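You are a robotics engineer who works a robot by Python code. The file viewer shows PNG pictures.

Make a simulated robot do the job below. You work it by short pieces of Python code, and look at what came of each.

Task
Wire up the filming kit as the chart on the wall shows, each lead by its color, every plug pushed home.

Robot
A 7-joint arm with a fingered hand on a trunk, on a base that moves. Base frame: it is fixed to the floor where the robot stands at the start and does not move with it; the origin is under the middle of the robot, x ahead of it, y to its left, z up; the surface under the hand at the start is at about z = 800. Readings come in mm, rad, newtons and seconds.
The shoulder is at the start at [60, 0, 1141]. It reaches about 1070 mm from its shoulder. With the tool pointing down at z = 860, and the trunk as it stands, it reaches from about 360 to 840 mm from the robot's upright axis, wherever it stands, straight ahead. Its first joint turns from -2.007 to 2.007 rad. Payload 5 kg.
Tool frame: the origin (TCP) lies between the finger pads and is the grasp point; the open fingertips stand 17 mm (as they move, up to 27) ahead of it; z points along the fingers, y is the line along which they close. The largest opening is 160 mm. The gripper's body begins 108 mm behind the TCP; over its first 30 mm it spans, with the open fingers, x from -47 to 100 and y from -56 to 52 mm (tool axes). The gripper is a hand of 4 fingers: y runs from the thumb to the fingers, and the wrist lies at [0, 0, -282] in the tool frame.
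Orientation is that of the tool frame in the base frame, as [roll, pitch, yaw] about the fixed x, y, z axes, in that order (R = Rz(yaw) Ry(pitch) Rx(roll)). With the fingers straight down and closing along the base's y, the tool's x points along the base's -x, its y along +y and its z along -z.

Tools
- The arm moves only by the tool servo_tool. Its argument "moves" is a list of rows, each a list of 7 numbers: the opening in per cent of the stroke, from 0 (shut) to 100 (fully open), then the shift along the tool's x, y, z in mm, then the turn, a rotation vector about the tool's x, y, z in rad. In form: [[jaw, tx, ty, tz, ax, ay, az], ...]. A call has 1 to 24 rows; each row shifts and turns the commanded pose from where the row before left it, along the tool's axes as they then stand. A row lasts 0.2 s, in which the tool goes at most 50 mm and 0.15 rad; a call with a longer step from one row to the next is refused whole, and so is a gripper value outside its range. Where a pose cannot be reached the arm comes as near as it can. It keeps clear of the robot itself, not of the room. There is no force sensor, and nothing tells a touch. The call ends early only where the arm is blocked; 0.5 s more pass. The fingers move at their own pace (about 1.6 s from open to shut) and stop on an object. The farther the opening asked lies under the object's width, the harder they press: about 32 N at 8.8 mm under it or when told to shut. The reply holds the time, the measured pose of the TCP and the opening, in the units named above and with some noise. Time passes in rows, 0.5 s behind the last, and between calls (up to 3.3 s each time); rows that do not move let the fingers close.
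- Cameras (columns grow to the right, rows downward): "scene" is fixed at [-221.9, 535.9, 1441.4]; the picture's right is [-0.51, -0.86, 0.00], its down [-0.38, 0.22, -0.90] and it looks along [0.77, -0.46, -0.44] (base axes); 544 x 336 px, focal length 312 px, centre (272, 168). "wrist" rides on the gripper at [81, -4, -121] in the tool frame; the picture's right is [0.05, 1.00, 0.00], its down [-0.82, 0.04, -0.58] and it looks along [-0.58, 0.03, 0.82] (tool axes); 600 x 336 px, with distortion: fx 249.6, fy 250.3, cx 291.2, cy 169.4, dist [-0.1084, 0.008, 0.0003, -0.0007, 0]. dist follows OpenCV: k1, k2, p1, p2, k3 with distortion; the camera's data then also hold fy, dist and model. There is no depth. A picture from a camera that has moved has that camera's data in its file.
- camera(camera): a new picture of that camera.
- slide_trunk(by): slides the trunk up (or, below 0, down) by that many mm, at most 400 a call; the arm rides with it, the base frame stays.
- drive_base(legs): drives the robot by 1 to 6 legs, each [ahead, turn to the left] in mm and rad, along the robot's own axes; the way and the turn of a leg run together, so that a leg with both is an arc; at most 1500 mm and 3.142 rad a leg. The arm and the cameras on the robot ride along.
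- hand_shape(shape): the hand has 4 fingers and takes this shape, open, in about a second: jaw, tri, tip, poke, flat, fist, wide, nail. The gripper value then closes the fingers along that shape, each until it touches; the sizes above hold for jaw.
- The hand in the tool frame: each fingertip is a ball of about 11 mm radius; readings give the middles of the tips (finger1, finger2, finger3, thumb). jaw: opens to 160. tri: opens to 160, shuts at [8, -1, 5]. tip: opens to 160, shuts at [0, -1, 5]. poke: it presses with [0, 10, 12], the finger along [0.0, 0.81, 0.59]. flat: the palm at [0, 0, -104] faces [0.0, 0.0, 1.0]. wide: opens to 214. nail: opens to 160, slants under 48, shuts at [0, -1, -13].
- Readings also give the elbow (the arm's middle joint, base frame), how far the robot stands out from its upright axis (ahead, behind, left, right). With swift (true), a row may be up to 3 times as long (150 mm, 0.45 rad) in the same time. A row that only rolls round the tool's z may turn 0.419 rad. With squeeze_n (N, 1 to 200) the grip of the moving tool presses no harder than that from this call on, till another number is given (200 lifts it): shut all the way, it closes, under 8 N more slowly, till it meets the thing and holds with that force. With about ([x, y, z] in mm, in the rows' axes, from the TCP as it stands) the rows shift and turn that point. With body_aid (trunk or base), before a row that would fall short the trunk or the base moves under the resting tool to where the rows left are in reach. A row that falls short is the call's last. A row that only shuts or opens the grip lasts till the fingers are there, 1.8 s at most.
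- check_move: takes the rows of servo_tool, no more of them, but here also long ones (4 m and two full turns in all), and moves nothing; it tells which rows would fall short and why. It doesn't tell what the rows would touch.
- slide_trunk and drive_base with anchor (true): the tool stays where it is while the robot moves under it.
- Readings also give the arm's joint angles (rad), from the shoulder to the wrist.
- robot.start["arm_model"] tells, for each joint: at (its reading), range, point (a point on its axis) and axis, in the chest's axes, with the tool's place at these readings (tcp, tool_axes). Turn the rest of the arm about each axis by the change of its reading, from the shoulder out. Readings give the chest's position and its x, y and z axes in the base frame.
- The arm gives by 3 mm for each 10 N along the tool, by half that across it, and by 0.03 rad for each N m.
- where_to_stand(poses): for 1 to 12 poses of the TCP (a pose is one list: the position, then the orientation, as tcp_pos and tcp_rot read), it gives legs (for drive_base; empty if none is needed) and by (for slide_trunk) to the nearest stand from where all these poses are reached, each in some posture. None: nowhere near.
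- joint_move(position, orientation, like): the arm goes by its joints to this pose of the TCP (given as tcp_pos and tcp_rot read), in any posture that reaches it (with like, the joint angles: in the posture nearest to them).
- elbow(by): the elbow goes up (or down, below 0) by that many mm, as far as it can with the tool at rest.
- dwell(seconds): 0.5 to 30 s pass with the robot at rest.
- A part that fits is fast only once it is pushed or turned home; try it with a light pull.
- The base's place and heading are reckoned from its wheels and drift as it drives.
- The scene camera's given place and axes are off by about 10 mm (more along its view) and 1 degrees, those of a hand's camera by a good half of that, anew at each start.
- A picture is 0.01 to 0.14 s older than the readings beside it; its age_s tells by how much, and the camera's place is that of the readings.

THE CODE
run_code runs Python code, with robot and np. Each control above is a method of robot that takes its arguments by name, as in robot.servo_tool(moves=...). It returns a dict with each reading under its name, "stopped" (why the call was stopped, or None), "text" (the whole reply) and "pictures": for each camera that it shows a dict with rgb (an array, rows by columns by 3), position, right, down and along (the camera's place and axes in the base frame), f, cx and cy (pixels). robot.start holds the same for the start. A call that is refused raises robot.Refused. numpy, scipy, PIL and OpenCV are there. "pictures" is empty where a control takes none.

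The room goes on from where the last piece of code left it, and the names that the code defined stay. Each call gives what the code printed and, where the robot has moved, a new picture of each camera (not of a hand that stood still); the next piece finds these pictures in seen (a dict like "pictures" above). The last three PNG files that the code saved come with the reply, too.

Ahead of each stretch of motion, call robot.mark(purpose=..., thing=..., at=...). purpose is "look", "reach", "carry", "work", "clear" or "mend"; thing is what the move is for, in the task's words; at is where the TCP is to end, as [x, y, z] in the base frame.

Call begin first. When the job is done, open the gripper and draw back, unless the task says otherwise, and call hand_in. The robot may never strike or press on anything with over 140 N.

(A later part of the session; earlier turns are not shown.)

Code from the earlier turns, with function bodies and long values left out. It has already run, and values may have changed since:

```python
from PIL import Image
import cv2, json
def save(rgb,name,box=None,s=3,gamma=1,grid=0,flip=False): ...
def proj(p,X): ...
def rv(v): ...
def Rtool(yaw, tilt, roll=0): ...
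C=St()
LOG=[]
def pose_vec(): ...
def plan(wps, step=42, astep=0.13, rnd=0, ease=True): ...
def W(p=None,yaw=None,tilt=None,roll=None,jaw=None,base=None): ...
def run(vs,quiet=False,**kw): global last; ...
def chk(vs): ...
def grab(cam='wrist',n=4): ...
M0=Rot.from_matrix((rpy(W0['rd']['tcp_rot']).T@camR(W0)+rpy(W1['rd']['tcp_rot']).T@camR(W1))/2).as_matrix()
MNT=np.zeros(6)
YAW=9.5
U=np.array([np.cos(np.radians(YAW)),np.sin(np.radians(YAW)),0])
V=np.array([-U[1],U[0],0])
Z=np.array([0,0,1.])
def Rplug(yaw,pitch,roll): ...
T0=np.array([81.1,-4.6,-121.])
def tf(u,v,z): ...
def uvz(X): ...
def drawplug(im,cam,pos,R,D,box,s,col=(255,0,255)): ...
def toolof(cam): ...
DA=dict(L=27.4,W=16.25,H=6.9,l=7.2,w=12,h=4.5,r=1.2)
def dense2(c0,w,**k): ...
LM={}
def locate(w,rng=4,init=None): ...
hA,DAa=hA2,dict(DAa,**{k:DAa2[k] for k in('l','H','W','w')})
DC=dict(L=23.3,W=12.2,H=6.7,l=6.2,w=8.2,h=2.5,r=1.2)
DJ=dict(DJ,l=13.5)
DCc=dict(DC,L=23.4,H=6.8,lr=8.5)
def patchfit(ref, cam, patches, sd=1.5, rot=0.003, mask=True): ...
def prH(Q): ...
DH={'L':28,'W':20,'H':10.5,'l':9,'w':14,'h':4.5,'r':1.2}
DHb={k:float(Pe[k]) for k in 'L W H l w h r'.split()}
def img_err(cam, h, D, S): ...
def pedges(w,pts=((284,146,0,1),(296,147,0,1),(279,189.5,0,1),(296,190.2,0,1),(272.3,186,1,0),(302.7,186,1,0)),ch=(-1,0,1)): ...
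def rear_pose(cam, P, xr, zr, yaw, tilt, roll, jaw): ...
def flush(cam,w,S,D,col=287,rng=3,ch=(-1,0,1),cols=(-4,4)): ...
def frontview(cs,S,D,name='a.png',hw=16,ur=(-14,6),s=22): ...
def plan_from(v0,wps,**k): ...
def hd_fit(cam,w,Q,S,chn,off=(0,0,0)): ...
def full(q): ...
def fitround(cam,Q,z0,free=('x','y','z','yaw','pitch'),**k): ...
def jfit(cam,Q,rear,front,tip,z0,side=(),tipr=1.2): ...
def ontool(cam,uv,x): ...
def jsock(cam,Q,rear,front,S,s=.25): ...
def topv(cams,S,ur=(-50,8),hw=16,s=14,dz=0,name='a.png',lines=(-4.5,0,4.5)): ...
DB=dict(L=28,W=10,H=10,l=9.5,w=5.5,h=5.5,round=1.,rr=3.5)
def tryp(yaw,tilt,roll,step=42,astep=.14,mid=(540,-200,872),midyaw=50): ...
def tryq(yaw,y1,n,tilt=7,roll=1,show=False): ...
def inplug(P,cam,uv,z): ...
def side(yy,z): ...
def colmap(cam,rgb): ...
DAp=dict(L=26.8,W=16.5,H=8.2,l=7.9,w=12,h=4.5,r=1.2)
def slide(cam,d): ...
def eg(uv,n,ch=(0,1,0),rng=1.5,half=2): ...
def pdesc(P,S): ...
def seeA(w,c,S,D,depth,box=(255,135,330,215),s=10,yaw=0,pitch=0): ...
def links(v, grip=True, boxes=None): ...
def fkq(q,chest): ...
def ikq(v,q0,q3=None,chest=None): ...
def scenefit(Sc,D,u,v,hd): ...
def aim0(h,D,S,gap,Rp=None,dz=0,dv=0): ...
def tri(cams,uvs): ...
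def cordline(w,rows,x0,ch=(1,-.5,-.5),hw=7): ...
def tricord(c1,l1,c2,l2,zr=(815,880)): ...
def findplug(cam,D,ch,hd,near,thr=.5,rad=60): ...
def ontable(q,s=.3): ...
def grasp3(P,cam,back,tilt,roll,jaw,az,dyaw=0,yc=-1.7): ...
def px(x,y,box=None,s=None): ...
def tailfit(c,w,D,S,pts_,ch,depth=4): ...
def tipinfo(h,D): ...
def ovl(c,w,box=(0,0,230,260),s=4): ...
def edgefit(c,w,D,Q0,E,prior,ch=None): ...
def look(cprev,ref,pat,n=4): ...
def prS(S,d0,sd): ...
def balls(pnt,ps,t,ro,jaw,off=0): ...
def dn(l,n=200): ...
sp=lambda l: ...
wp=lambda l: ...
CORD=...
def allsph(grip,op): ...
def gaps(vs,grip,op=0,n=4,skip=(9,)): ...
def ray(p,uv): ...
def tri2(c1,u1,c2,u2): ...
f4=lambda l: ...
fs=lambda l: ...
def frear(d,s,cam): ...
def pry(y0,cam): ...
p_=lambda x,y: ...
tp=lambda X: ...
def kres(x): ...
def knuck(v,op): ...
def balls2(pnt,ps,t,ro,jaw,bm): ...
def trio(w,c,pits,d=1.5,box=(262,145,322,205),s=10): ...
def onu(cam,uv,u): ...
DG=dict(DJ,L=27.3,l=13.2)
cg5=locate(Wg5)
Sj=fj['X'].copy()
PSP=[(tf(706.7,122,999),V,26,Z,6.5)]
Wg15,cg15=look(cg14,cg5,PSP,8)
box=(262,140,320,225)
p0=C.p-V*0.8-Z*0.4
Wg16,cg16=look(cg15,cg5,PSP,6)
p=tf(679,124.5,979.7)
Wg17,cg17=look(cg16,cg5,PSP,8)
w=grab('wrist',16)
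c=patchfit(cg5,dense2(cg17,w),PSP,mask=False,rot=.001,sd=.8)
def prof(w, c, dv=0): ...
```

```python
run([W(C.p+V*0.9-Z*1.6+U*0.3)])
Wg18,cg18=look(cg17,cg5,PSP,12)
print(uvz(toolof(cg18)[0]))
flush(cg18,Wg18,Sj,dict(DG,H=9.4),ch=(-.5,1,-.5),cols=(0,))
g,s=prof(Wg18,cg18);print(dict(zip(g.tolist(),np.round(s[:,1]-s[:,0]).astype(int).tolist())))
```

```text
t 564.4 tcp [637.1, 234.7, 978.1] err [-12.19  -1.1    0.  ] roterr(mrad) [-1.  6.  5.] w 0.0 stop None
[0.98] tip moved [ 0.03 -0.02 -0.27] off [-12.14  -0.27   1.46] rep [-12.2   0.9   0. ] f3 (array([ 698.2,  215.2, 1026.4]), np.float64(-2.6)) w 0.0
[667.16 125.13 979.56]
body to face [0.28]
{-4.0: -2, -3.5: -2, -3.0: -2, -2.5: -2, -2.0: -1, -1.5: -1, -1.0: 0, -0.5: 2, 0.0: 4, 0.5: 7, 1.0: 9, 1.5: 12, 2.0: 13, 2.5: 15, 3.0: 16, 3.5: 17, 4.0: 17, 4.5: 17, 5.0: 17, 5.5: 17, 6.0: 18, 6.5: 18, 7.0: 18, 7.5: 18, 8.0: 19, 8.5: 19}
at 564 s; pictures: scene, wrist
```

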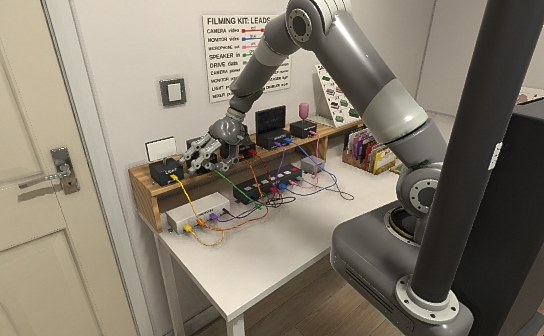

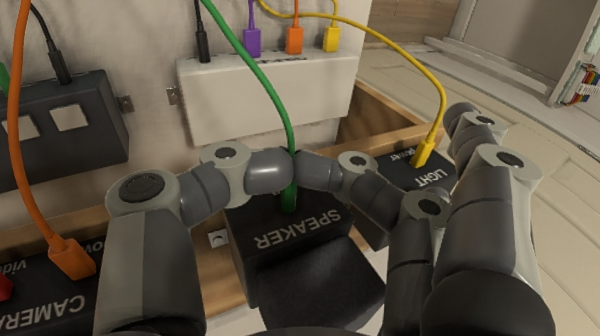

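```python
p=tf(666.3,125.4,978.1)
robot.mark(purpose='work',thing='green lead: light pull on the jack in SPEAKER in',at=[float(x) for x in tf(667,125.2,979.6)])
run([W(C.p+(p-C.p)*s) for s in (.45,.8,1)])
Wg19,cg19=look(cg18,cg5,PSP,10)
print(uvz(toolof(cg19)[0]))
flush(cg19,Wg19,Sj,dict(DG,H=9.4),ch=(-.5,1,-.5),cols=(0,))
g,s=prof(Wg19,cg19);print(dict(zip(g.tolist(),np.round(s[:,1]-s[:,0]).astype(int).tolist())))
```

```text
t 565.3 tcp [636.7, 234.2, 978.0] err [ 0.23  0.55 -0.1 ] roterr(mrad) [ 1. -2. -4.] w 0.0 stop None
[0.98] tip moved [-0.62 -0.71  0.19] off [ 0.26 -0.67  1.38] rep [ 0.3  0.5 -0.1] f3 (array([ 698.2,  212.5, 1023.5]), np.float64(-2.6)) w 0.0
[666.56 124.73 979.48]
body to face [0.34]
{-4.0: -2, -3.5: -2, -3.0: -2, -2.5: -1, -2.0: -1, -1.5: -1, -1.0: 0, -0.5: 1, 0.0: 3, 0.5: 6, 1.0: 8, 1.5: 11, 2.0: 13, 2.5: 14, 3.0: 15, 3.5: 16, 4.0: 16, 4.5: 17, 5.0: 17, 5.5: 17, 6.0: 18, 6.5: 18, 7.0: 18, 7.5: 18, 8.0: 18, 8.5: 18}
at 565 s; pictures: scene, wrist
```

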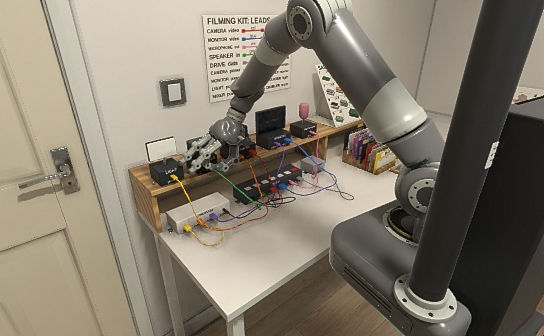

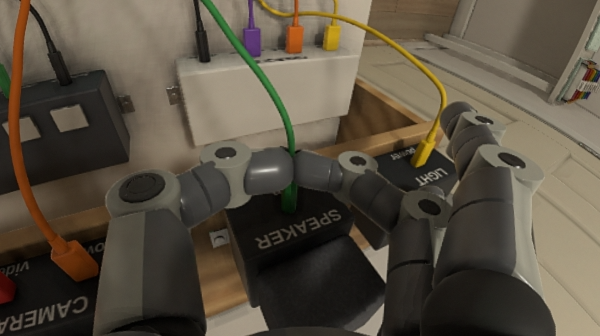

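```python
def simcam(v):
    Rt=Rtool(*v[3:6]);c=dict(cg19);Rc=Rt@(M0@rv(MNT[:3]));c['position']=v[:3]+Rt@(T0+M0@MNT[3:])
    c['right'],c['down'],c['along']=Rc[:,0],Rc[:,1],Rc[:,2];return c
SK=['chglight','chgcam','chgmon','chgmix','mixpow','mixspk','mixcam','mixmon','mixmic','mixdrv','drive','light','speaker','campow','camvid','monpow','monvid','mic']
print(np.round(proj(simcam(np.r_[toolof(cg19)[0],pose_vec()[3:]]),Sj)),np.round(proj(cg19,Sj)))
for p_,t in (((470,-60,1000),35),((470,-60,1020),45),((450,-60,980),50),((480,-70,960),55)):
    v=W(tf(*p_),yaw=9.5,tilt=t,roll=0,jaw=40);c=simcam(v)
    print(p_,t,uvz(c['position']),{k:np.round(proj(c,LM[k]['X'])).astype(int).tolist() for k in ('chglight','mixcam','drive','light','speaker','camvid','monvid','mic')})
print({k:(np.round((l@np.eye(3))[:,2].max()),) for k,l in CORD.items()})
```

```text
[288. 208.] [289. 208.]
(470, -60, 1000) 35 [ 334.9   -64.86 1056.58] {'chglight': [475, 116], 'mixcam': [256, 96], 'drive': [89, 90], 'light': [471, 216], 'speaker': [401, 214], 'camvid': [289, 208], 'monvid': [175, 201], 'mic': [89, 194]}
(470, -60, 1020) 45 [ 327.13  -64.86 1052.26] {'chglight': [482, 79], 'mixcam': [258, 54], 'drive': [86, 51], 'light': [469, 179], 'speaker': [401, 175], 'camvid': [291, 168], 'monvid': [180, 161], 'mic': [96, 156]}
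(450, -60, 980) 50 [304.86 -64.86 999.68] {'chglight': [482, 93], 'mixcam': [257, 70], 'drive': [85, 65], 'light': [462, 191], 'speaker': [395, 187], 'camvid': [290, 181], 'monvid': [184, 175], 'mic': [102, 169]}
(480, -70, 960) 55 [333.7  -74.86 966.96] {'chglight': [508, 87], 'mixcam': [261, 58], 'drive': [70, 56], 'light': [479, 191], 'speaker': [410, 187], 'camvid': [297, 181], 'monvid': [183, 174], 'mic': [95, 168]}
{'pink': (np.float64(984.0),), 'blue': (np.float64(983.0),), 'grey': (np.float64(823.0),), 'black': (np.float64(880.0),), 'red': (np.float64(983.0),), 'redrel': (np.float64(984.0),), 'orange': (np.float64(983.0),), 'yellow': (np.float64(983.0),)}
at 565 s; pictures: none, as the robot has not moved
```

```python
v0=pose_vec();Rz_=Rtool(*v0[3:6])[:,2]
a=W(jaw=9)
b=W(v0[:3]-Rz_*24-U*8,jaw=9)
c_=W(tf(610,85,1030),tilt=16,roll=16,jaw=25)
d=W(tf(495,-55,1030),yaw=9.5,tilt=48,roll=0,jaw=80)
vs=[a]+plan_from(a,[b,c_,d],step=40,astep=.12,rnd=25)
print(len(vs));chk(vs)
print(gaps(vs[:4],'nail',14,4));print(gaps(vs[3:],'nail',40,4))
for v in vs: print(uvz(v[:3]),np.round(v[3:],1))
c=simcam(d);print({k:np.round(proj(c,LM[k]['X'])).astype(int).tolist() for k in SK})
```

```text
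10
would fall short: row 9, 10 (row 9: joint 4 at its end (1 is at the shoulder); short by 24.0 mm and 0.087 rad; the last pose is in reach with the trunk moved by -150.0 mm; with body_aid the robot looks for a place from which the rows are in reach)
fingertips at the last pose, as now bent (base frame): [[465.0, 118.0, 1005.0], [487.0, 34.0, 1038.0], [502.0, 129.0, 1051.0], [488.0, 14.0, 1040.0]]
[(4, 'f3', 8), (14, 'f3k2', 26), (16, 'thk2', 27), (18, 'thk2', 'orange')]
[(42, 'thk1', 'orange'), (61, 'thk1', 27), (63, 'f3', 26), (69, 'f3', 7)]
[666.3 125.4 978.1] [ 9.   6.  26.9  9. ]
[657.97 117.22 993.81] [ 9.   6.2 26.7  9.3]
[ 635.33  101.43 1013.04] [ 9.  10.5 22.  16.1]
[ 614.25   86.34 1025.48] [ 9.1 15.2 17.3 23.8]
[ 592.56   63.76 1030.  ] [ 9.1 20.9 13.6 33.3]
[ 570.85   37.34 1030.  ] [ 9.2 26.9 10.6 43.7]
[ 549.17   10.94 1030.  ] [ 9.3 32.9  7.5 54.1]
[ 527.49  -15.45 1030.  ] [ 9.4 39.   4.5 64.5]
[ 505.83  -41.82 1030.  ] [ 9.5 45.   1.5 74.8]
[ 495.  -55. 1030.] [ 9.5 48.   0.  80. ]
{'chglight': [494, 56], 'chgcam': [468, 51], 'chgmon': [440, 46], 'chgmix': [408, 42], 'mixpow': [323, 32], 'mixspk': [288, 29], 'mixcam': [253, 27], 'mixmon': [219, 25], 'mixmic': [185, 24], 'mixdrv': [153, 24], 'drive': [71, 27], 'light': [477, 164], 'speaker': [406, 158], 'campow': [325, 153], 'camvid': [289, 150], 'monpow': [207, 145], 'monvid': [172, 143], 'mic': [84, 139]}
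at 565 s; pictures: scene, wrist
```

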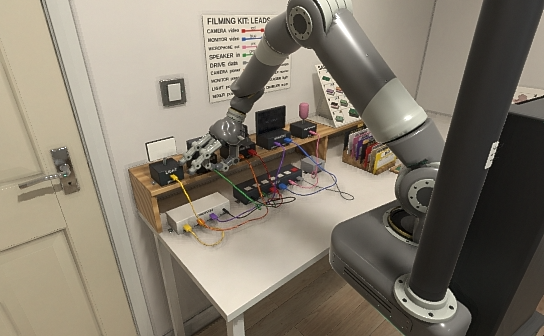

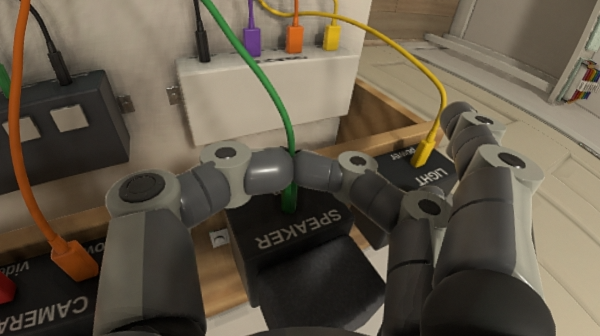

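```python
for p_,t in (((545,-50,1060),38),((535,-50,1070),34),((530,-40,1080),30)):
    d=W(tf(*p_),yaw=9.5,tilt=t,roll=0,jaw=100)
    c_=W(tf(615,85,1032),tilt=14,roll=16,jaw=30)
    vs=[a]+plan_from(a,[b,c_,d],step=40,astep=.12,rnd=25);print(p_,t,len(vs));chk(vs)
    c=simcam(d);print({k:np.round(proj(c,LM[k]['X'])).astype(int).tolist() for k in ('chglight','mixcam','drive','light','speaker','camvid','monvid','mic')});print(gaps(vs[3:],'nail',48,3),gaps(vs[6:],'nail',150,3))
```

```text
(545, -50, 1060) 38 9
every row is in reach
fingertips at the last pose, as now bent (base frame): [[509.0, 130.0, 1038.0], [537.0, 48.0, 1069.0], [554.0, 143.0, 1077.0], [539.0, 28.0, 1072.0]]
{'chglight': [496, 48], 'mixcam': [249, 17], 'drive': [65, 19], 'light': [493, 159], 'speaker': [416, 153], 'camvid': [286, 143], 'monvid': [156, 136], 'mic': [61, 132]}
[(42, 'thk1', 'orange'), (58, 'th+', 27), (59, 'f3', 26)] [(95, 'thk1', 'blue'), (108, 'f3', 26), (114, 'th', 23)]
(535, -50, 1070) 34 9
every row is in reach
fingertips at the last pose, as now bent (base frame): [[498.0, 129.0, 1050.0], [528.0, 46.0, 1080.0], [545.0, 142.0, 1085.0], [530.0, 26.0, 1082.0]]
{'chglight': [484, 59], 'mixcam': [251, 32], 'drive': [76, 32], 'light': [486, 164], 'speaker': [411, 158], 'camvid': [286, 149], 'monvid': [160, 142], 'mic': [69, 138]}
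[(40, 'thk1', 'orange'), (57, 'th+', 27), (59, 'f3', 26)] [(103, 'thk1', 'blue'), (114, 'f3', 26), (122, 'th', 23)]
(530, -40, 1080) 30 9
every row is in reach
fingertips at the last pose, as now bent (base frame): [[490.0, 137.0, 1062.0], [522.0, 55.0, 1090.0], [540.0, 150.0, 1093.0], [524.0, 35.0, 1093.0]]
{'chglight': [470, 67], 'mixcam': [246, 44], 'drive': [80, 42], 'light': [476, 168], 'speaker': [401, 162], 'camvid': [278, 154], 'monvid': [157, 147], 'mic': [68, 143]}
[(40, 'thk1', 'orange'), (56, 'thk1', 27), (58, 'f3', 26)] [(112, 'thk1', 'blue'), (118, 'f3', 26), (128, 'f3', 7)]
at 565 s; pictures: scene, wrist
```

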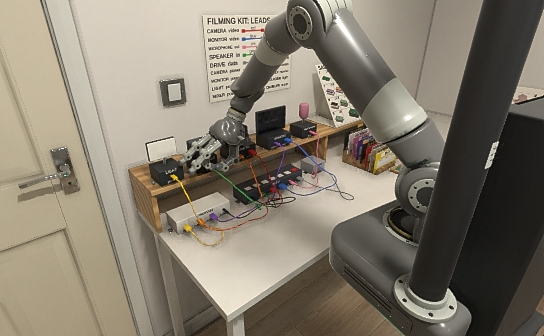

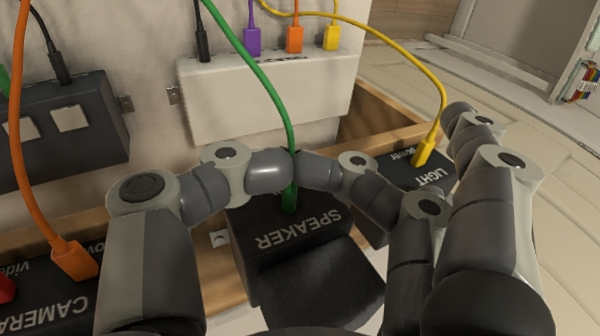

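```python
d=W(tf(538,-55,1070),yaw=9.5,tilt=35,roll=0,jaw=100)
robot.mark(purpose='clear',thing='green lead: let go of the jack and draw back',at=[float(x) for x in d[:3]])
run([a])
Wg20,cg20=look(cg19,cg5,PSP,10)
flush(cg20,Wg20,Sj,dict(DG,H=9.4),ch=(-.5,1,-.5),cols=(0,))
seeA(Wg20,cg20,Sj,DG,13.2,(262,145,320,225),10)
```

```text
t 566.3 tcp [636.7, 235.5, 978.2] err [0.23 1.85 0.1 ] roterr(mrad) [ 1. -2. -4.] w 14.7 stop None
[0.99] tip moved [-2.   -0.02 -0.94] off [-1.74 -0.75  0.52] rep [0.5 1.8 0.1] f3 (array([ 694.3,  226.4, 1048.1]), np.float64(1.3)) w 14.7
body to face [0.51]
at 566 s; pictures: scene, wrist, a.png
```

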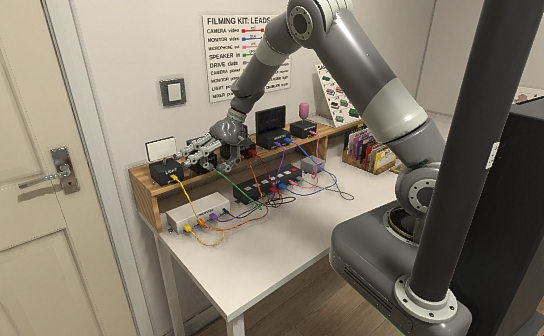

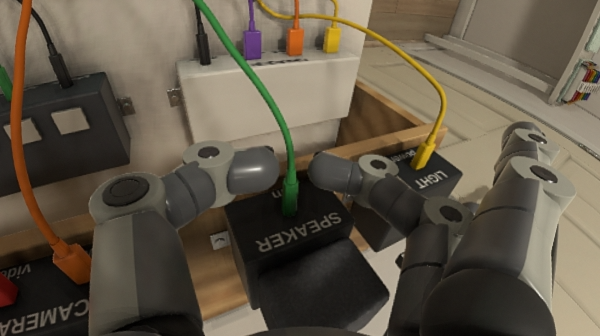

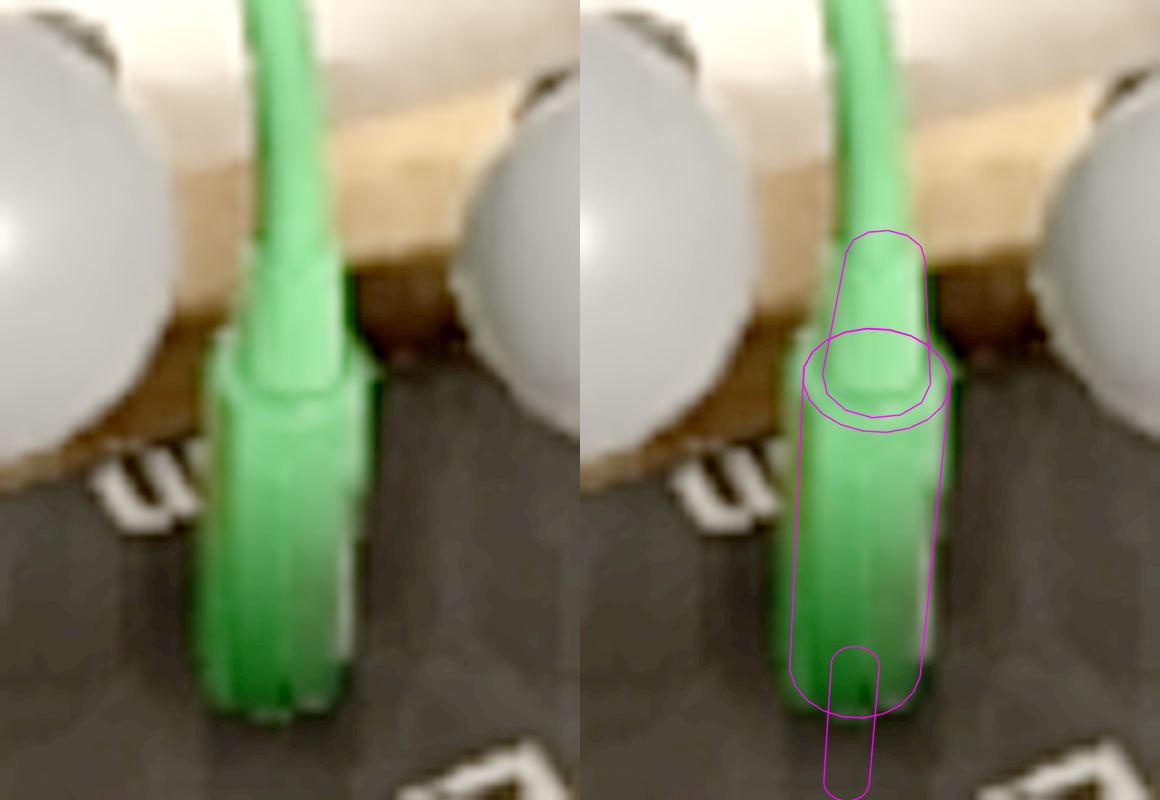

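```python
cands=[]
for k,v in list(globals().items()):
    if isinstance(v,dict) and 'rgb' in v and 'position' in v and 'rd' in v and v['rgb'].shape[1]==600:
        try: t=v['rd']['clock']
        except Exception: continue
        if 55<t<64 or 156<t<162 or 296<t<301 or 316<t<321: cands.append((t,k,'ncc' in v or 'n' in v,np.round(uvz(v['position'])).tolist()))
for c in sorted(cands): print(c)
```

```text
at 566 s; pictures: none, as the robot has not moved
```

```python
print(cg20.keys(),cg20['rd'].keys())
o=[]
for k,v in list(globals().items()):
    if isinstance(v,dict) and 'rgb' in v and 'position' in v and 'rd' in v and v['rgb'].shape[1]==600:
        a_=uvz(np.array(v['rd']['tcp_pos']))
        for nm in ('mic','mixmic','mixspk'):
            e=a_-uvz(LM[nm]['X'])
            if -60<e[0]<0 and abs(e[1])<15 and abs(e[2])<20: o.append((nm,k,'d' in v or 'ncc' in v,np.round(a_,1).tolist(),v['rd']['gripper_width']))
for x in sorted(o): print(x)
```

```text
dict_keys(['f', 'fy', 'cx', 'cy', 'dist', 'rgb', 'cmd', 'rd', 'position', 'right', 'down', 'along', 'q', 'dev', 'drot', 'rep', 'ncc']) dict_keys(['stopped', 'text', 'clock', 'tcp_pos', 'tcp_rot', 'gripper_width', 'shape', 'fingertips', 'joint angles', 'elbow', "joints allow a turn about the tool's z of", 'trunk travel left (down, up)', 'robot x, y, heading', 'stands out', 'chest position', 'chest axes'])
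('mixmic', 'cg_', True, [619.5, -213.8, 822.7], 1.1)
('mixmic', 'ck_', True, [611.9, -212.1, 821.5], 12.8)
('mixmic', 'ckp', True, [611.9, -212.1, 821.5], 12.8)
('mixspk', 'cfp_', False, [629.5, -67.3, 822.3], 0.0)
('mixspk', 'cgp', False, [636.7, -64.7, 823.5], 0.0)
('mixspk', 'chp', False, [636.4, -64.2, 823.7], 0.0)
at 566 s; pictures: none, as the robot has not moved
```

```python
vs=plan([b,c_,d],step=40,astep=.12,rnd=25)
run(vs)
Wf=grab('wrist',16);Sf=grab('scene',16)
Image.fromarray(np.clip(255*(Wf['rgb']/255.)**.7,0,255).astype(np.uint8)).resize((1800,1008),Image.LANCZOS).save('a.png')
Image.fromarray(np.clip(255*(Sf['rgb']/255.)**.8,0,255).astype(np.uint8)).crop((120,70,400,270)).resize((1680,1200),Image.LANCZOS).save('b.png')
```

```text
t 569.4 tcp [539.1, 35.3, 1068.2] err [-0.6   0.75 -1.8 ] roterr(mrad) [ 1. -0.  2.] w 159.3 stop None
at 569 s; pictures: scene, wrist, a.png, b.png
```

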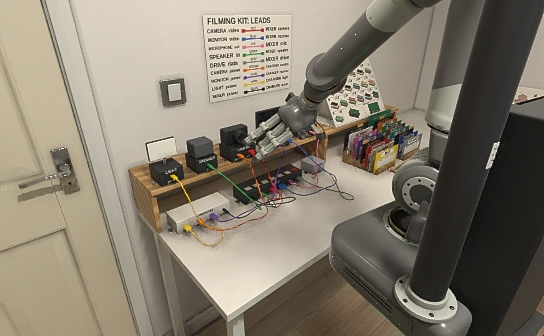

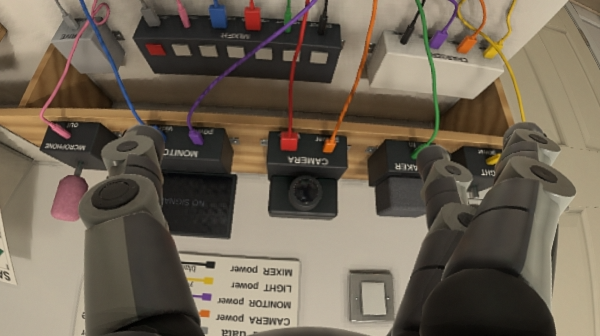

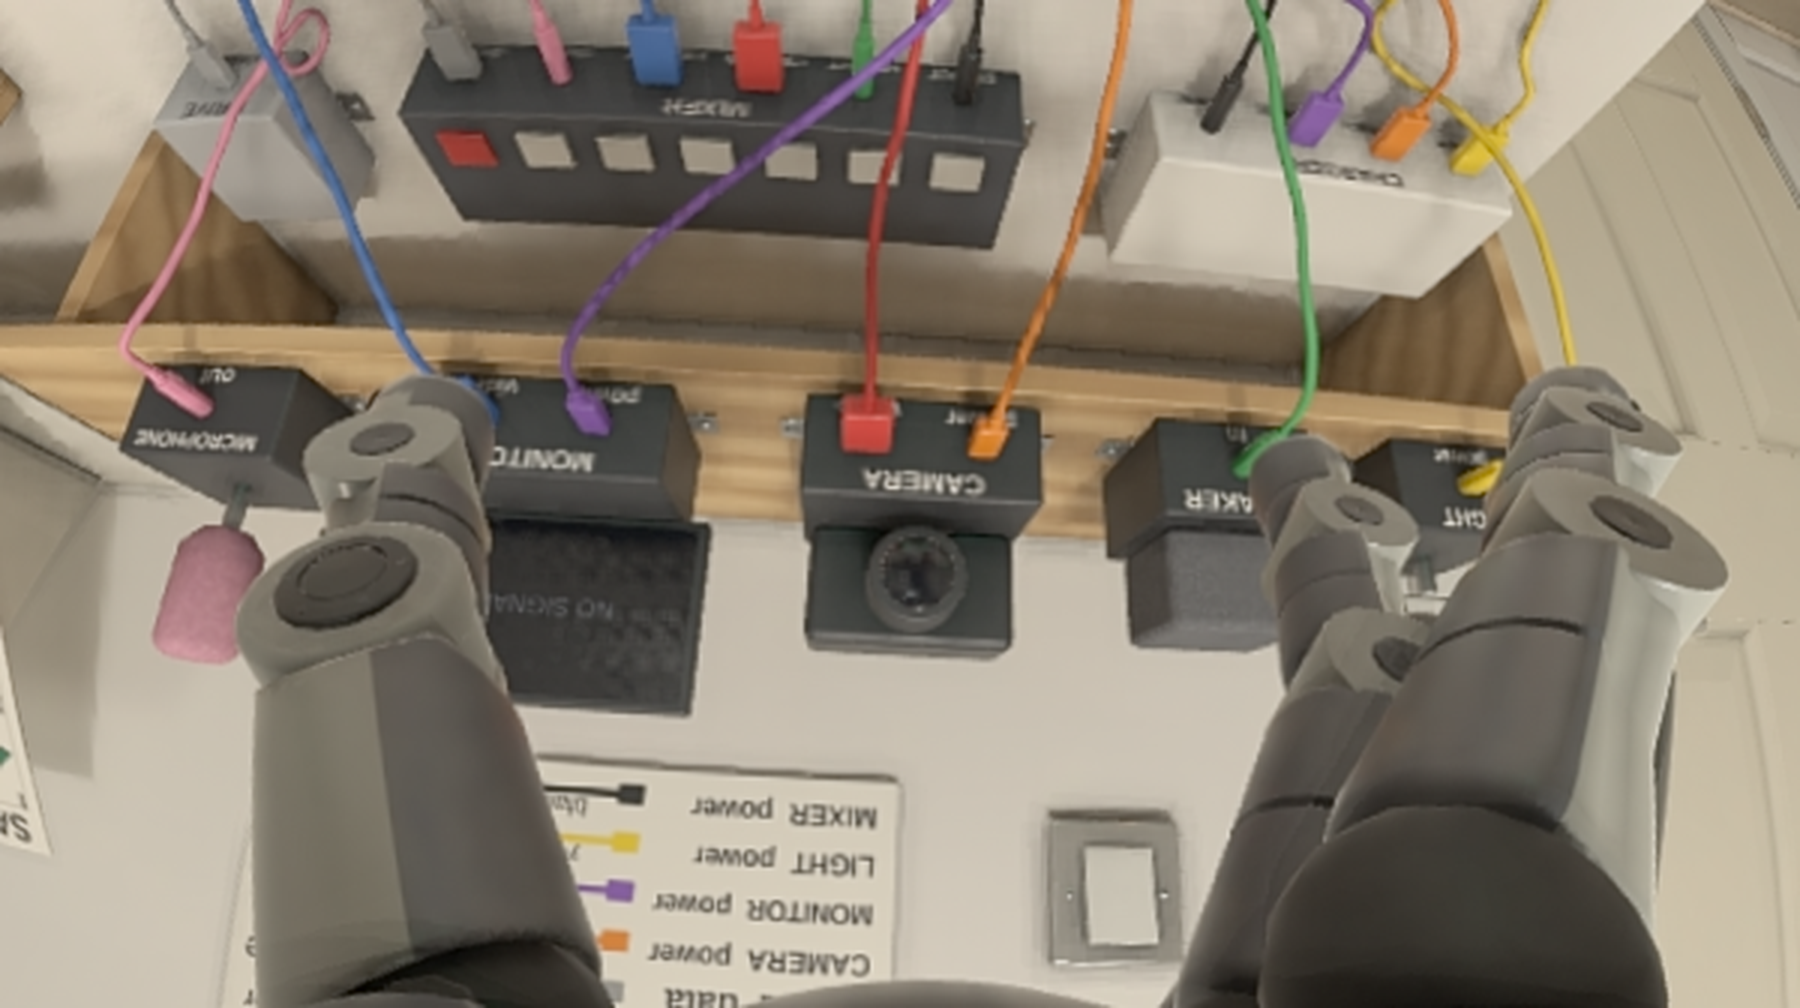

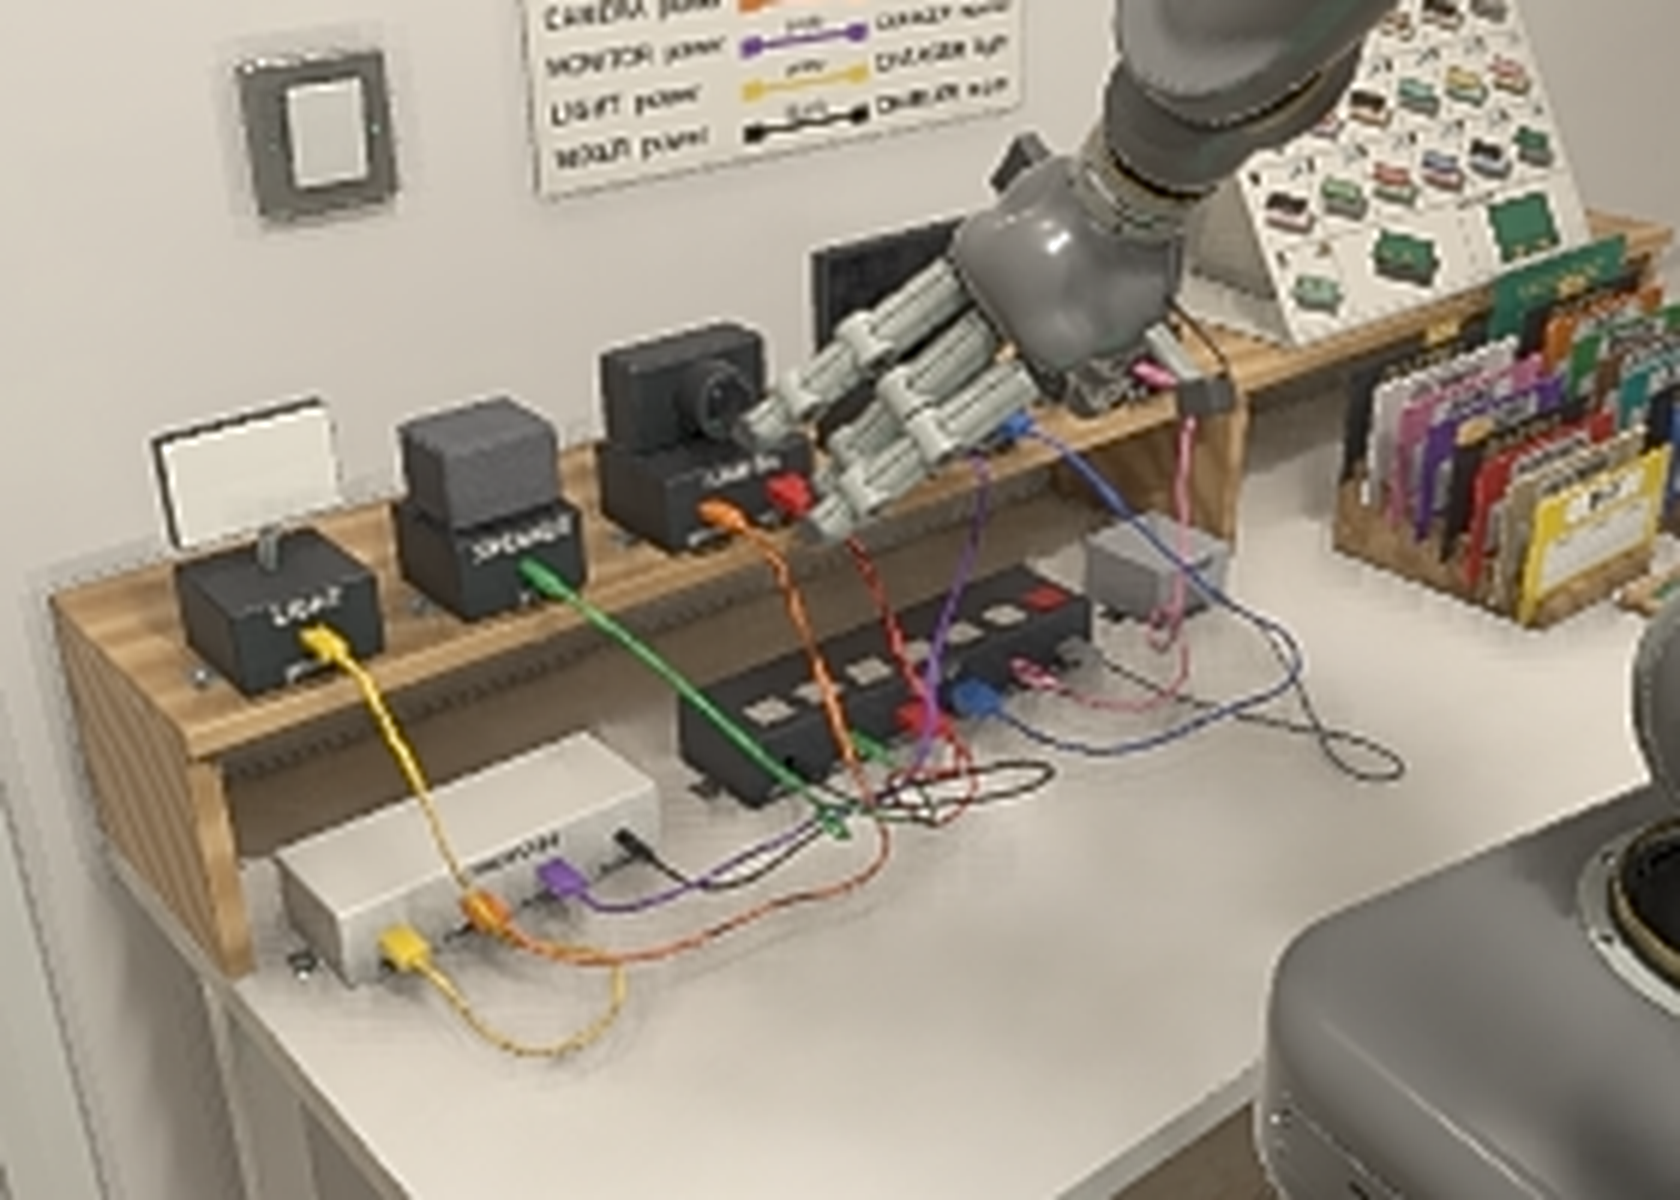

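```python
for k,v in list(globals().items()):
    if k.startswith('D') and isinstance(v,dict) and 'L' in v: print(k,{a:round(float(b),1) for a,b in v.items() if np.isscalar(b) and not isinstance(b,str)})
Wf=grab('wrist',32)
cf=locate(Wf);print(cf['n'],cf['d'],cf['sd'])
```

```text
DA {'L': 27.4, 'W': 16.2, 'H': 6.9, 'l': 7.2, 'w': 12.0, 'h': 4.5, 'r': 1.2}
DJ {'L': 28.2, 'W': 9.0, 'H': 9.0, 'l': 13.5, 'w': 3.3, 'h': 3.3, 'round': 1.0, 'rr': 3.3, 'lr': 8.5}
DC {'L': 23.3, 'W': 12.2, 'H': 6.7, 'l': 6.2, 'w': 8.2, 'h': 2.5, 'r': 1.2}
DCc {'L': 23.4, 'W': 12.2, 'H': 6.8, 'l': 6.2, 'w': 8.4, 'h': 2.5, 'r': 1.2, 'lr': 8.5}
DAa {'L': 27.3, 'W': 16.4, 'H': 6.8, 'l': 7.8, 'w': 12.0, 'h': 4.5, 'r': 1.2}
DAa2 {'L': 27.3, 'W': 16.4, 'H': 6.8, 'l': 7.8, 'w': 12.0, 'h': 4.5, 'r': 1.2}
DJv {'L': 28.2, 'W': 9.0, 'H': 9.0, 'l': 12.4, 'w': 3.3, 'h': 3.3, 'round': 1.0, 'rr': 3.3, 'lr': 8.5}
DJj {'L': 28.2, 'W': 9.0, 'H': 9.0, 'l': 12.8, 'w': 3.3, 'h': 3.3, 'round': 1.0, 'rr': 3.3, 'lr': 8.5}
DH {'L': 27.9, 'W': 19.9, 'H': 11.1, 'l': 7.0, 'w': 14.0, 'h': 4.5, 'r': 1.2}
DHb {'L': 28.5, 'W': 20.2, 'H': 11.1, 'l': 8.5, 'w': 13.7, 'h': 4.5, 'r': 1.2}
DB {'L': 27.5, 'W': 10.0, 'H': 10.0, 'l': 9.5, 'w': 5.5, 'h': 5.5, 'round': 1.0, 'rr': 3.5}
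DAp {'L': 26.8, 'W': 16.5, 'H': 8.2, 'l': 7.9, 'w': 12.0, 'h': 4.5, 'r': 1.2}
DG {'L': 27.3, 'W': 9.0, 'H': 9.0, 'l': 13.2, 'w': 3.3, 'h': 3.3, 'round': 1.0, 'rr': 3.3, 'lr': 8.5}
17 [-0.    0.    0.   -1.32 -0.09 -0.76] [0.48 0.38 0.44]
at 569 s; pictures: none, as the robot has not moved
```

```python
DD=dict(chglight=DA,chgcam=DAp,chgmon=DAp,chgmix=DB,mixpow=DB,mixspk=DG,mixcam=DH,mixmon=DHb,mixmic=DJ,mixdrv=DAa,drive=DCc,light=DC,speaker=DG,campow=DCc,camvid=DH,monpow=DCc,monvid=DHb,mic=DJ)
tiles=[];s=7;R=Rplug(YAW,0,0)
for k in SK:
    S=LM[k]['X'];D=DD[k];m=proj(cf,S-U*12);x,y=int(round(m[0])),int(round(m[1]));y=max(y,20);box=(x-20,y-20,x+20,y+20)
    im=save(Wf['rgb'],None,box,s,1).astype(float);g=np.log(im+15);lo,hi=np.percentile(g,[.5,99.5]);im=np.clip((g-lo)/(hi-lo)*255,0,255).astype(np.uint8)
    im2=im.copy();drawplug(im2,cf,S,R,dict(D,l=.01),box,s,(0,255,255));cv2.putText(im,k,(4,16),0,.6,(255,255,0),2)
    tiles.append(np.hstack([im,im2]))
Image.fromarray(np.vstack([np.hstack(tiles[i:i+3]) for i in (0,3,6)])).save('a.png')
Image.fromarray(np.vstack([np.hstack(tiles[i:i+3]) for i in (9,12,15)])).save('b.png')
```

```text
at 569 s; pictures: a.png, b.png
```

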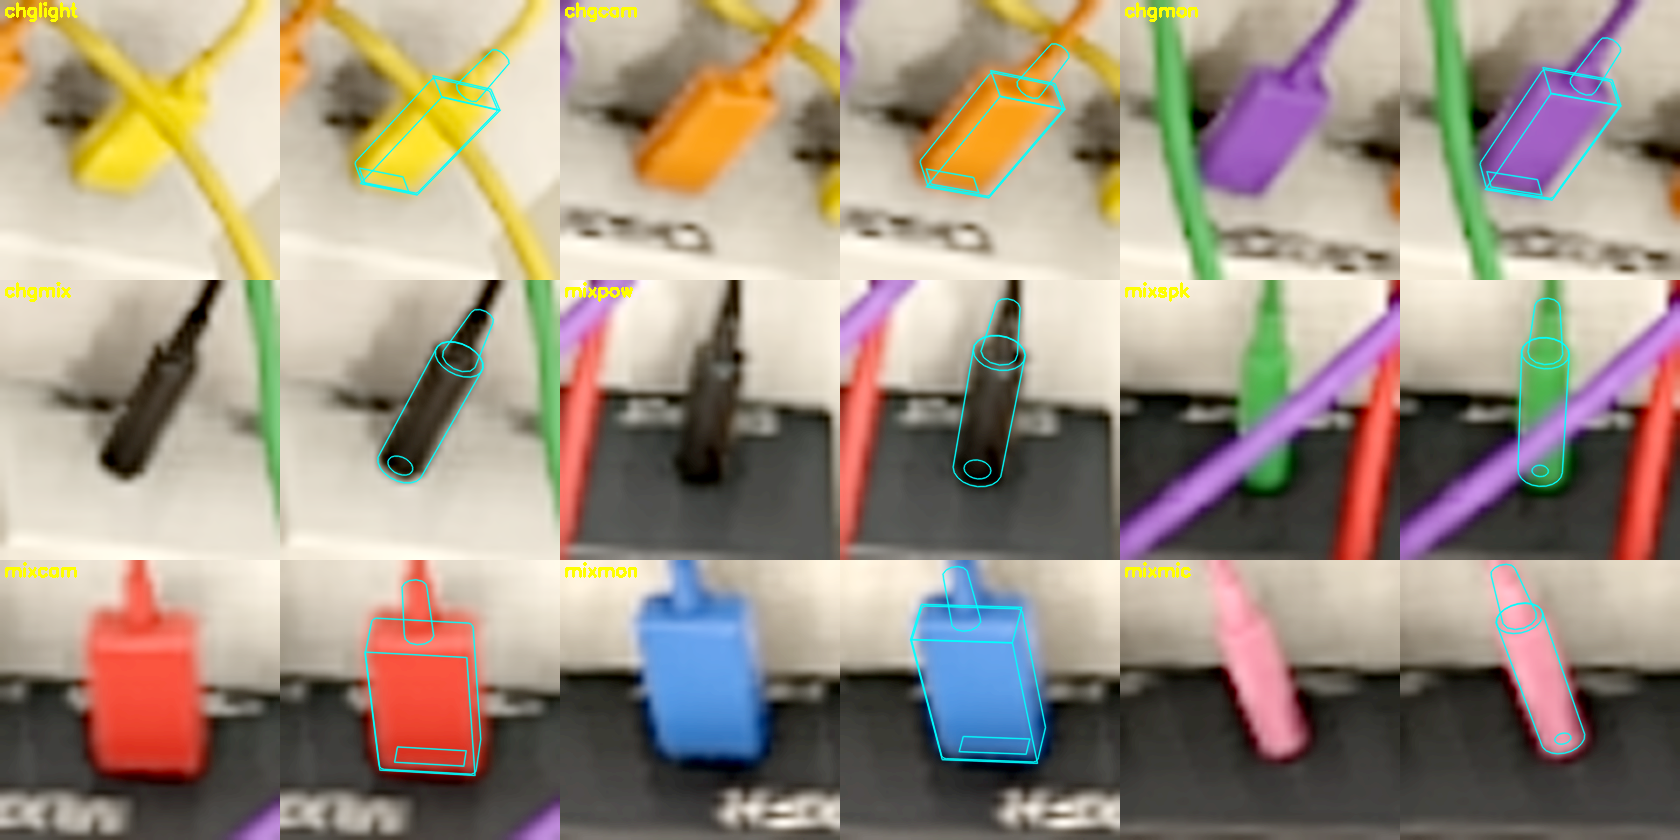

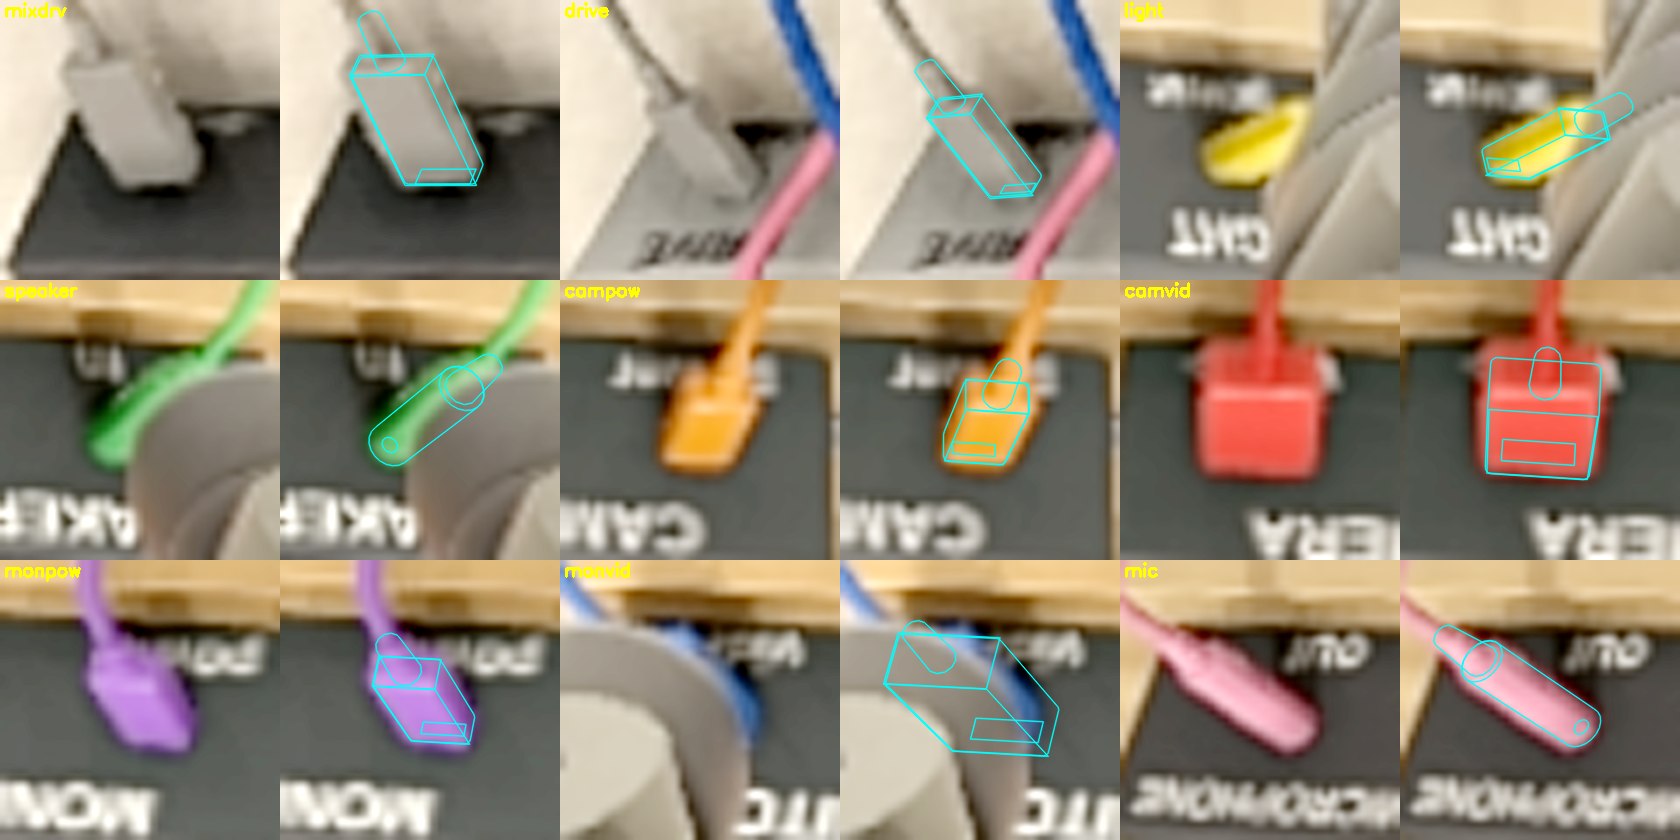

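```python
def idx(v):
    for i,(p,r) in enumerate(LOG):
        if r.get('tcp_pos')==v['rd']['tcp_pos']: return i
    d=[np.linalg.norm(p[:3]-v['cmd'][:3])+abs(p[6]-v['cmd'][6]) if len(v['cmd'])>6 else np.linalg.norm(p[:3]-v['cmd'][:3]) for p,r in LOG];return int(np.argmin(d))
for nm in ('camvid','monvid'):
    o=[];S=LM[nm]['X']
    for k,v in list(globals().items()):
        if isinstance(v,dict) and 'rgb' in v and 'position' in v and 'rd' in v and 'cmd' in v and v['rgb'].shape[1]==600 and 'rep' in v:
            dd=S-v['position'];m=proj(v,S)
            if np.linalg.norm(dd)<330 and dd@v['along']>60 and 5<m[0]<595 and 5<m[1]<330 and idx(v)>=285: o.append((idx(v),k,round(np.linalg.norm(dd)),np.round(m).astype(int).tolist(),round(np.degrees(np.arctan2(-dd[2],dd@U)))))
    print(nm,sorted(o))
```

```text
camvid [(285, 'cr5', 177, [289, 187], 36), (286, 'cr6', 173, [288, 185], 37), (287, 'cr7', 169, [289, 181], 38), (288, 'cr8', 178, [288, 194], 28), (289, 'cr9', 175, [286, 190], 29), (290, 'cr10', 176, [289, 187], 29), (291, 'cv2_', 195, [285, 188], 29), (292, 'ct1', 271, [141, 314], 6), (296, 'cp4', 319, [227, 221], 19), (298, 'cp6', 236, [429, 201], 28), (299, 'cp7', 227, [437, 198], 29), (300, 'cp8', 224, [441, 198], 29), (301, 'cp9', 228, [433, 200], 31), (302, 'cp10', 223, [434, 195], 31), (302, 'cp11', 220, [433, 195], 32), (303, 'cp12', 251, [400, 155], 32), (304, 'cp13', 231, [409, 169], 27), (305, 'cp14', 235, [408, 160], 30), (306, 'cp15', 232, [411, 161], 29), (307, 'cp16', 232, [412, 161], 29), (308, 'cv3', 250, [402, 151], 33), (312, 'cb4', 267, [481, 212], 33), (313, 'cb5', 264, [493, 212], 35), (314, 'cb6', 260, [498, 212], 35), (315, 'cb7', 257, [500, 208], 36), (316, 'cb8', 261, [494, 205], 27), (317, 'cb9', 258, [500, 199], 28), (344, 'cc5', 217, [221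, 183], 23), (345, 'cc6', 183, [216, 171], 25), (346, 'cc7', 174, [214, 167], 28), (347, 'cc8', 171, [212, 166], 28), (348, 'cc10', 167, [211, 161], 29), (348, 'cc9', 167, [212, 161], 29), (349, 'cc11', 190, [218, 160], 24), (350, 'cc12', 187, [215, 151], 11), (351, 'cc13', 182, [211, 166], 7), (351, 'cl', 181, [212, 167], 7), (352, 'cc14', 180, [207, 174], 5), (353, 'cc15', 179, [209, 172], 6), (353, 'cc16', 179, [209, 172], 6), (354, 'cc17', 181, [211, 163], 8), (355, 'cc18', 177, [211, 160], 9), (356, 'cc19', 177, [211, 160], 9), (357, 'cc20', 202, [215, 147], 25), (357, 'cm_', 231, [173, 185], 38), (358, 'c2', 231, [220, 177], 36), (358, 'cc21', 232, [220, 177], 36), (363, 'cg5', 213, [22, 300], 35), (364, 'cg6', 206, [6, 293], 37), (373, 'cg15', 208, [6, 295], 36), (374, 'cg16', 207, [8, 297], 36)]
monvid [(285, 'cr5', 245, [64, 166], 36), (286, 'cr6', 242, [60, 164], 37), (287, 'cr7', 239, [55, 159], 38), (288, 'cr8', 243, [60, 176], 27), (289, 'cr9', 243, [56, 173], 28), (290, 'cr10', 241, [59, 170], 29), (291, 'cv2_', 257, [74, 172], 29), (298, 'cp6', 186, [217, 174], 28), (299, 'cp7', 176, [215, 168], 29), (300, 'cp8', 171, [213, 166], 29), (301, 'cp9', 167, [212, 159], 31), (302, 'cp10', 164, [207, 155], 31), (302, 'cp11', 163, [202, 153], 31), (303, 'cp12', 176, [215, 225], 32), (304, 'cp13', 161, [204, 254], 27), (305, 'cp14', 163, [207, 240], 30), (306, 'cp15', 159, [207, 243], 29), (307, 'cp16', 158, [207, 244], 29), (308, 'cv3', 174, [215, 219], 33), (312, 'cb4', 189, [287, 193], 33), (313, 'cb5', 179, [294, 188], 35), (314, 'cb6', 174, [295, 187], 35), (315, 'cb7', 169, [295, 181], 36), (316, 'cb8', 182, [291, 197], 27), (317, 'cb9', 177, [293, 191], 28), (344, 'cc5', 292, [23, 159], 23), (349, 'cc11', 277, [6, 131], 24), (350, 'cc12', 279, [8, 103], 10),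 (358, 'c2', 312, [41, 156], 36), (358, 'cc21', 313, [41, 156], 36)]
at 569 s; pictures: none, as the robot has not moved
```

```python
def tile(c,S,D,lab,half=34,s=6):
    m=proj(c,S-U*13);x,y=int(round(m[0])),int(round(m[1]));x=min(max(x,half),600-half);y=min(max(y,half),336-half);box=(x-half,y-half,x+half,y+half)
    im=save(c['rgb'],None,box,s,1).astype(float);g=np.log(im+15);lo,hi=np.percentile(g,[.5,99.5]);im=np.clip((g-lo)/(hi-lo)*255,0,255).astype(np.uint8)
    im2=im.copy();drawplug(im2,c,S,R,dict(D,l=.01),box,s,(0,255,255));cv2.putText(im,lab,(4,16),0,.6,(255,255,0),2);return np.hstack([im,im2])
S=LM['camvid']['X']
T_=[tile(globals()[k],S,DH,k) for k in ('cr10','cv2_','cp14','cb6','cc21','cg5')]
Image.fromarray(np.vstack([np.hstack(T_[i:i+2]) for i in (0,2,4)])).save('a.png')
for k in ('cr10','cv2_','cp14','cb6','cc9','cc21','cg5'):
    c=globals()[k];print(k,end=' ')
    try: flush(c,c,S,DH,ch=(1,-.5,-.5))
    except Exception as e: print(e)
print('final',end=' ');flush(cf,cf,S,DH,ch=(1,-.5,-.5));
for k,D,ch in (('mixcam',DH,(1,-.5,-.5)),('campow',DCc,(1,0,-1)),('monpow',DCc,(0,-1,1)),('mixmon',DHb,(-1,0,1))): print(k,end=' ');flush(cf,cf,LM[k]['X'],D,ch=ch,cols=(-2,2))
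```

```text
cr10 body to face [-0.71, -0.41]
cv2_ body to face [-0.46, -0.05]
cp14 body to face [0.24, 0.25]
cb6 body to face [5.54, -3.33]
cc9 body to face [5.89, 1.62]
cc21 body to face [-2.18, 0.51]
cg5 body to face [1.08, 1.22]
final body to face [2.21, 1.42]
mixcam body to face [0.66, 0.66]
campow body to face [-1.17, -1.01]
monpow body to face [-1.17, -2.14]
mixmon body to face [1.79, 1.79]
at 569 s; pictures: a.png
```

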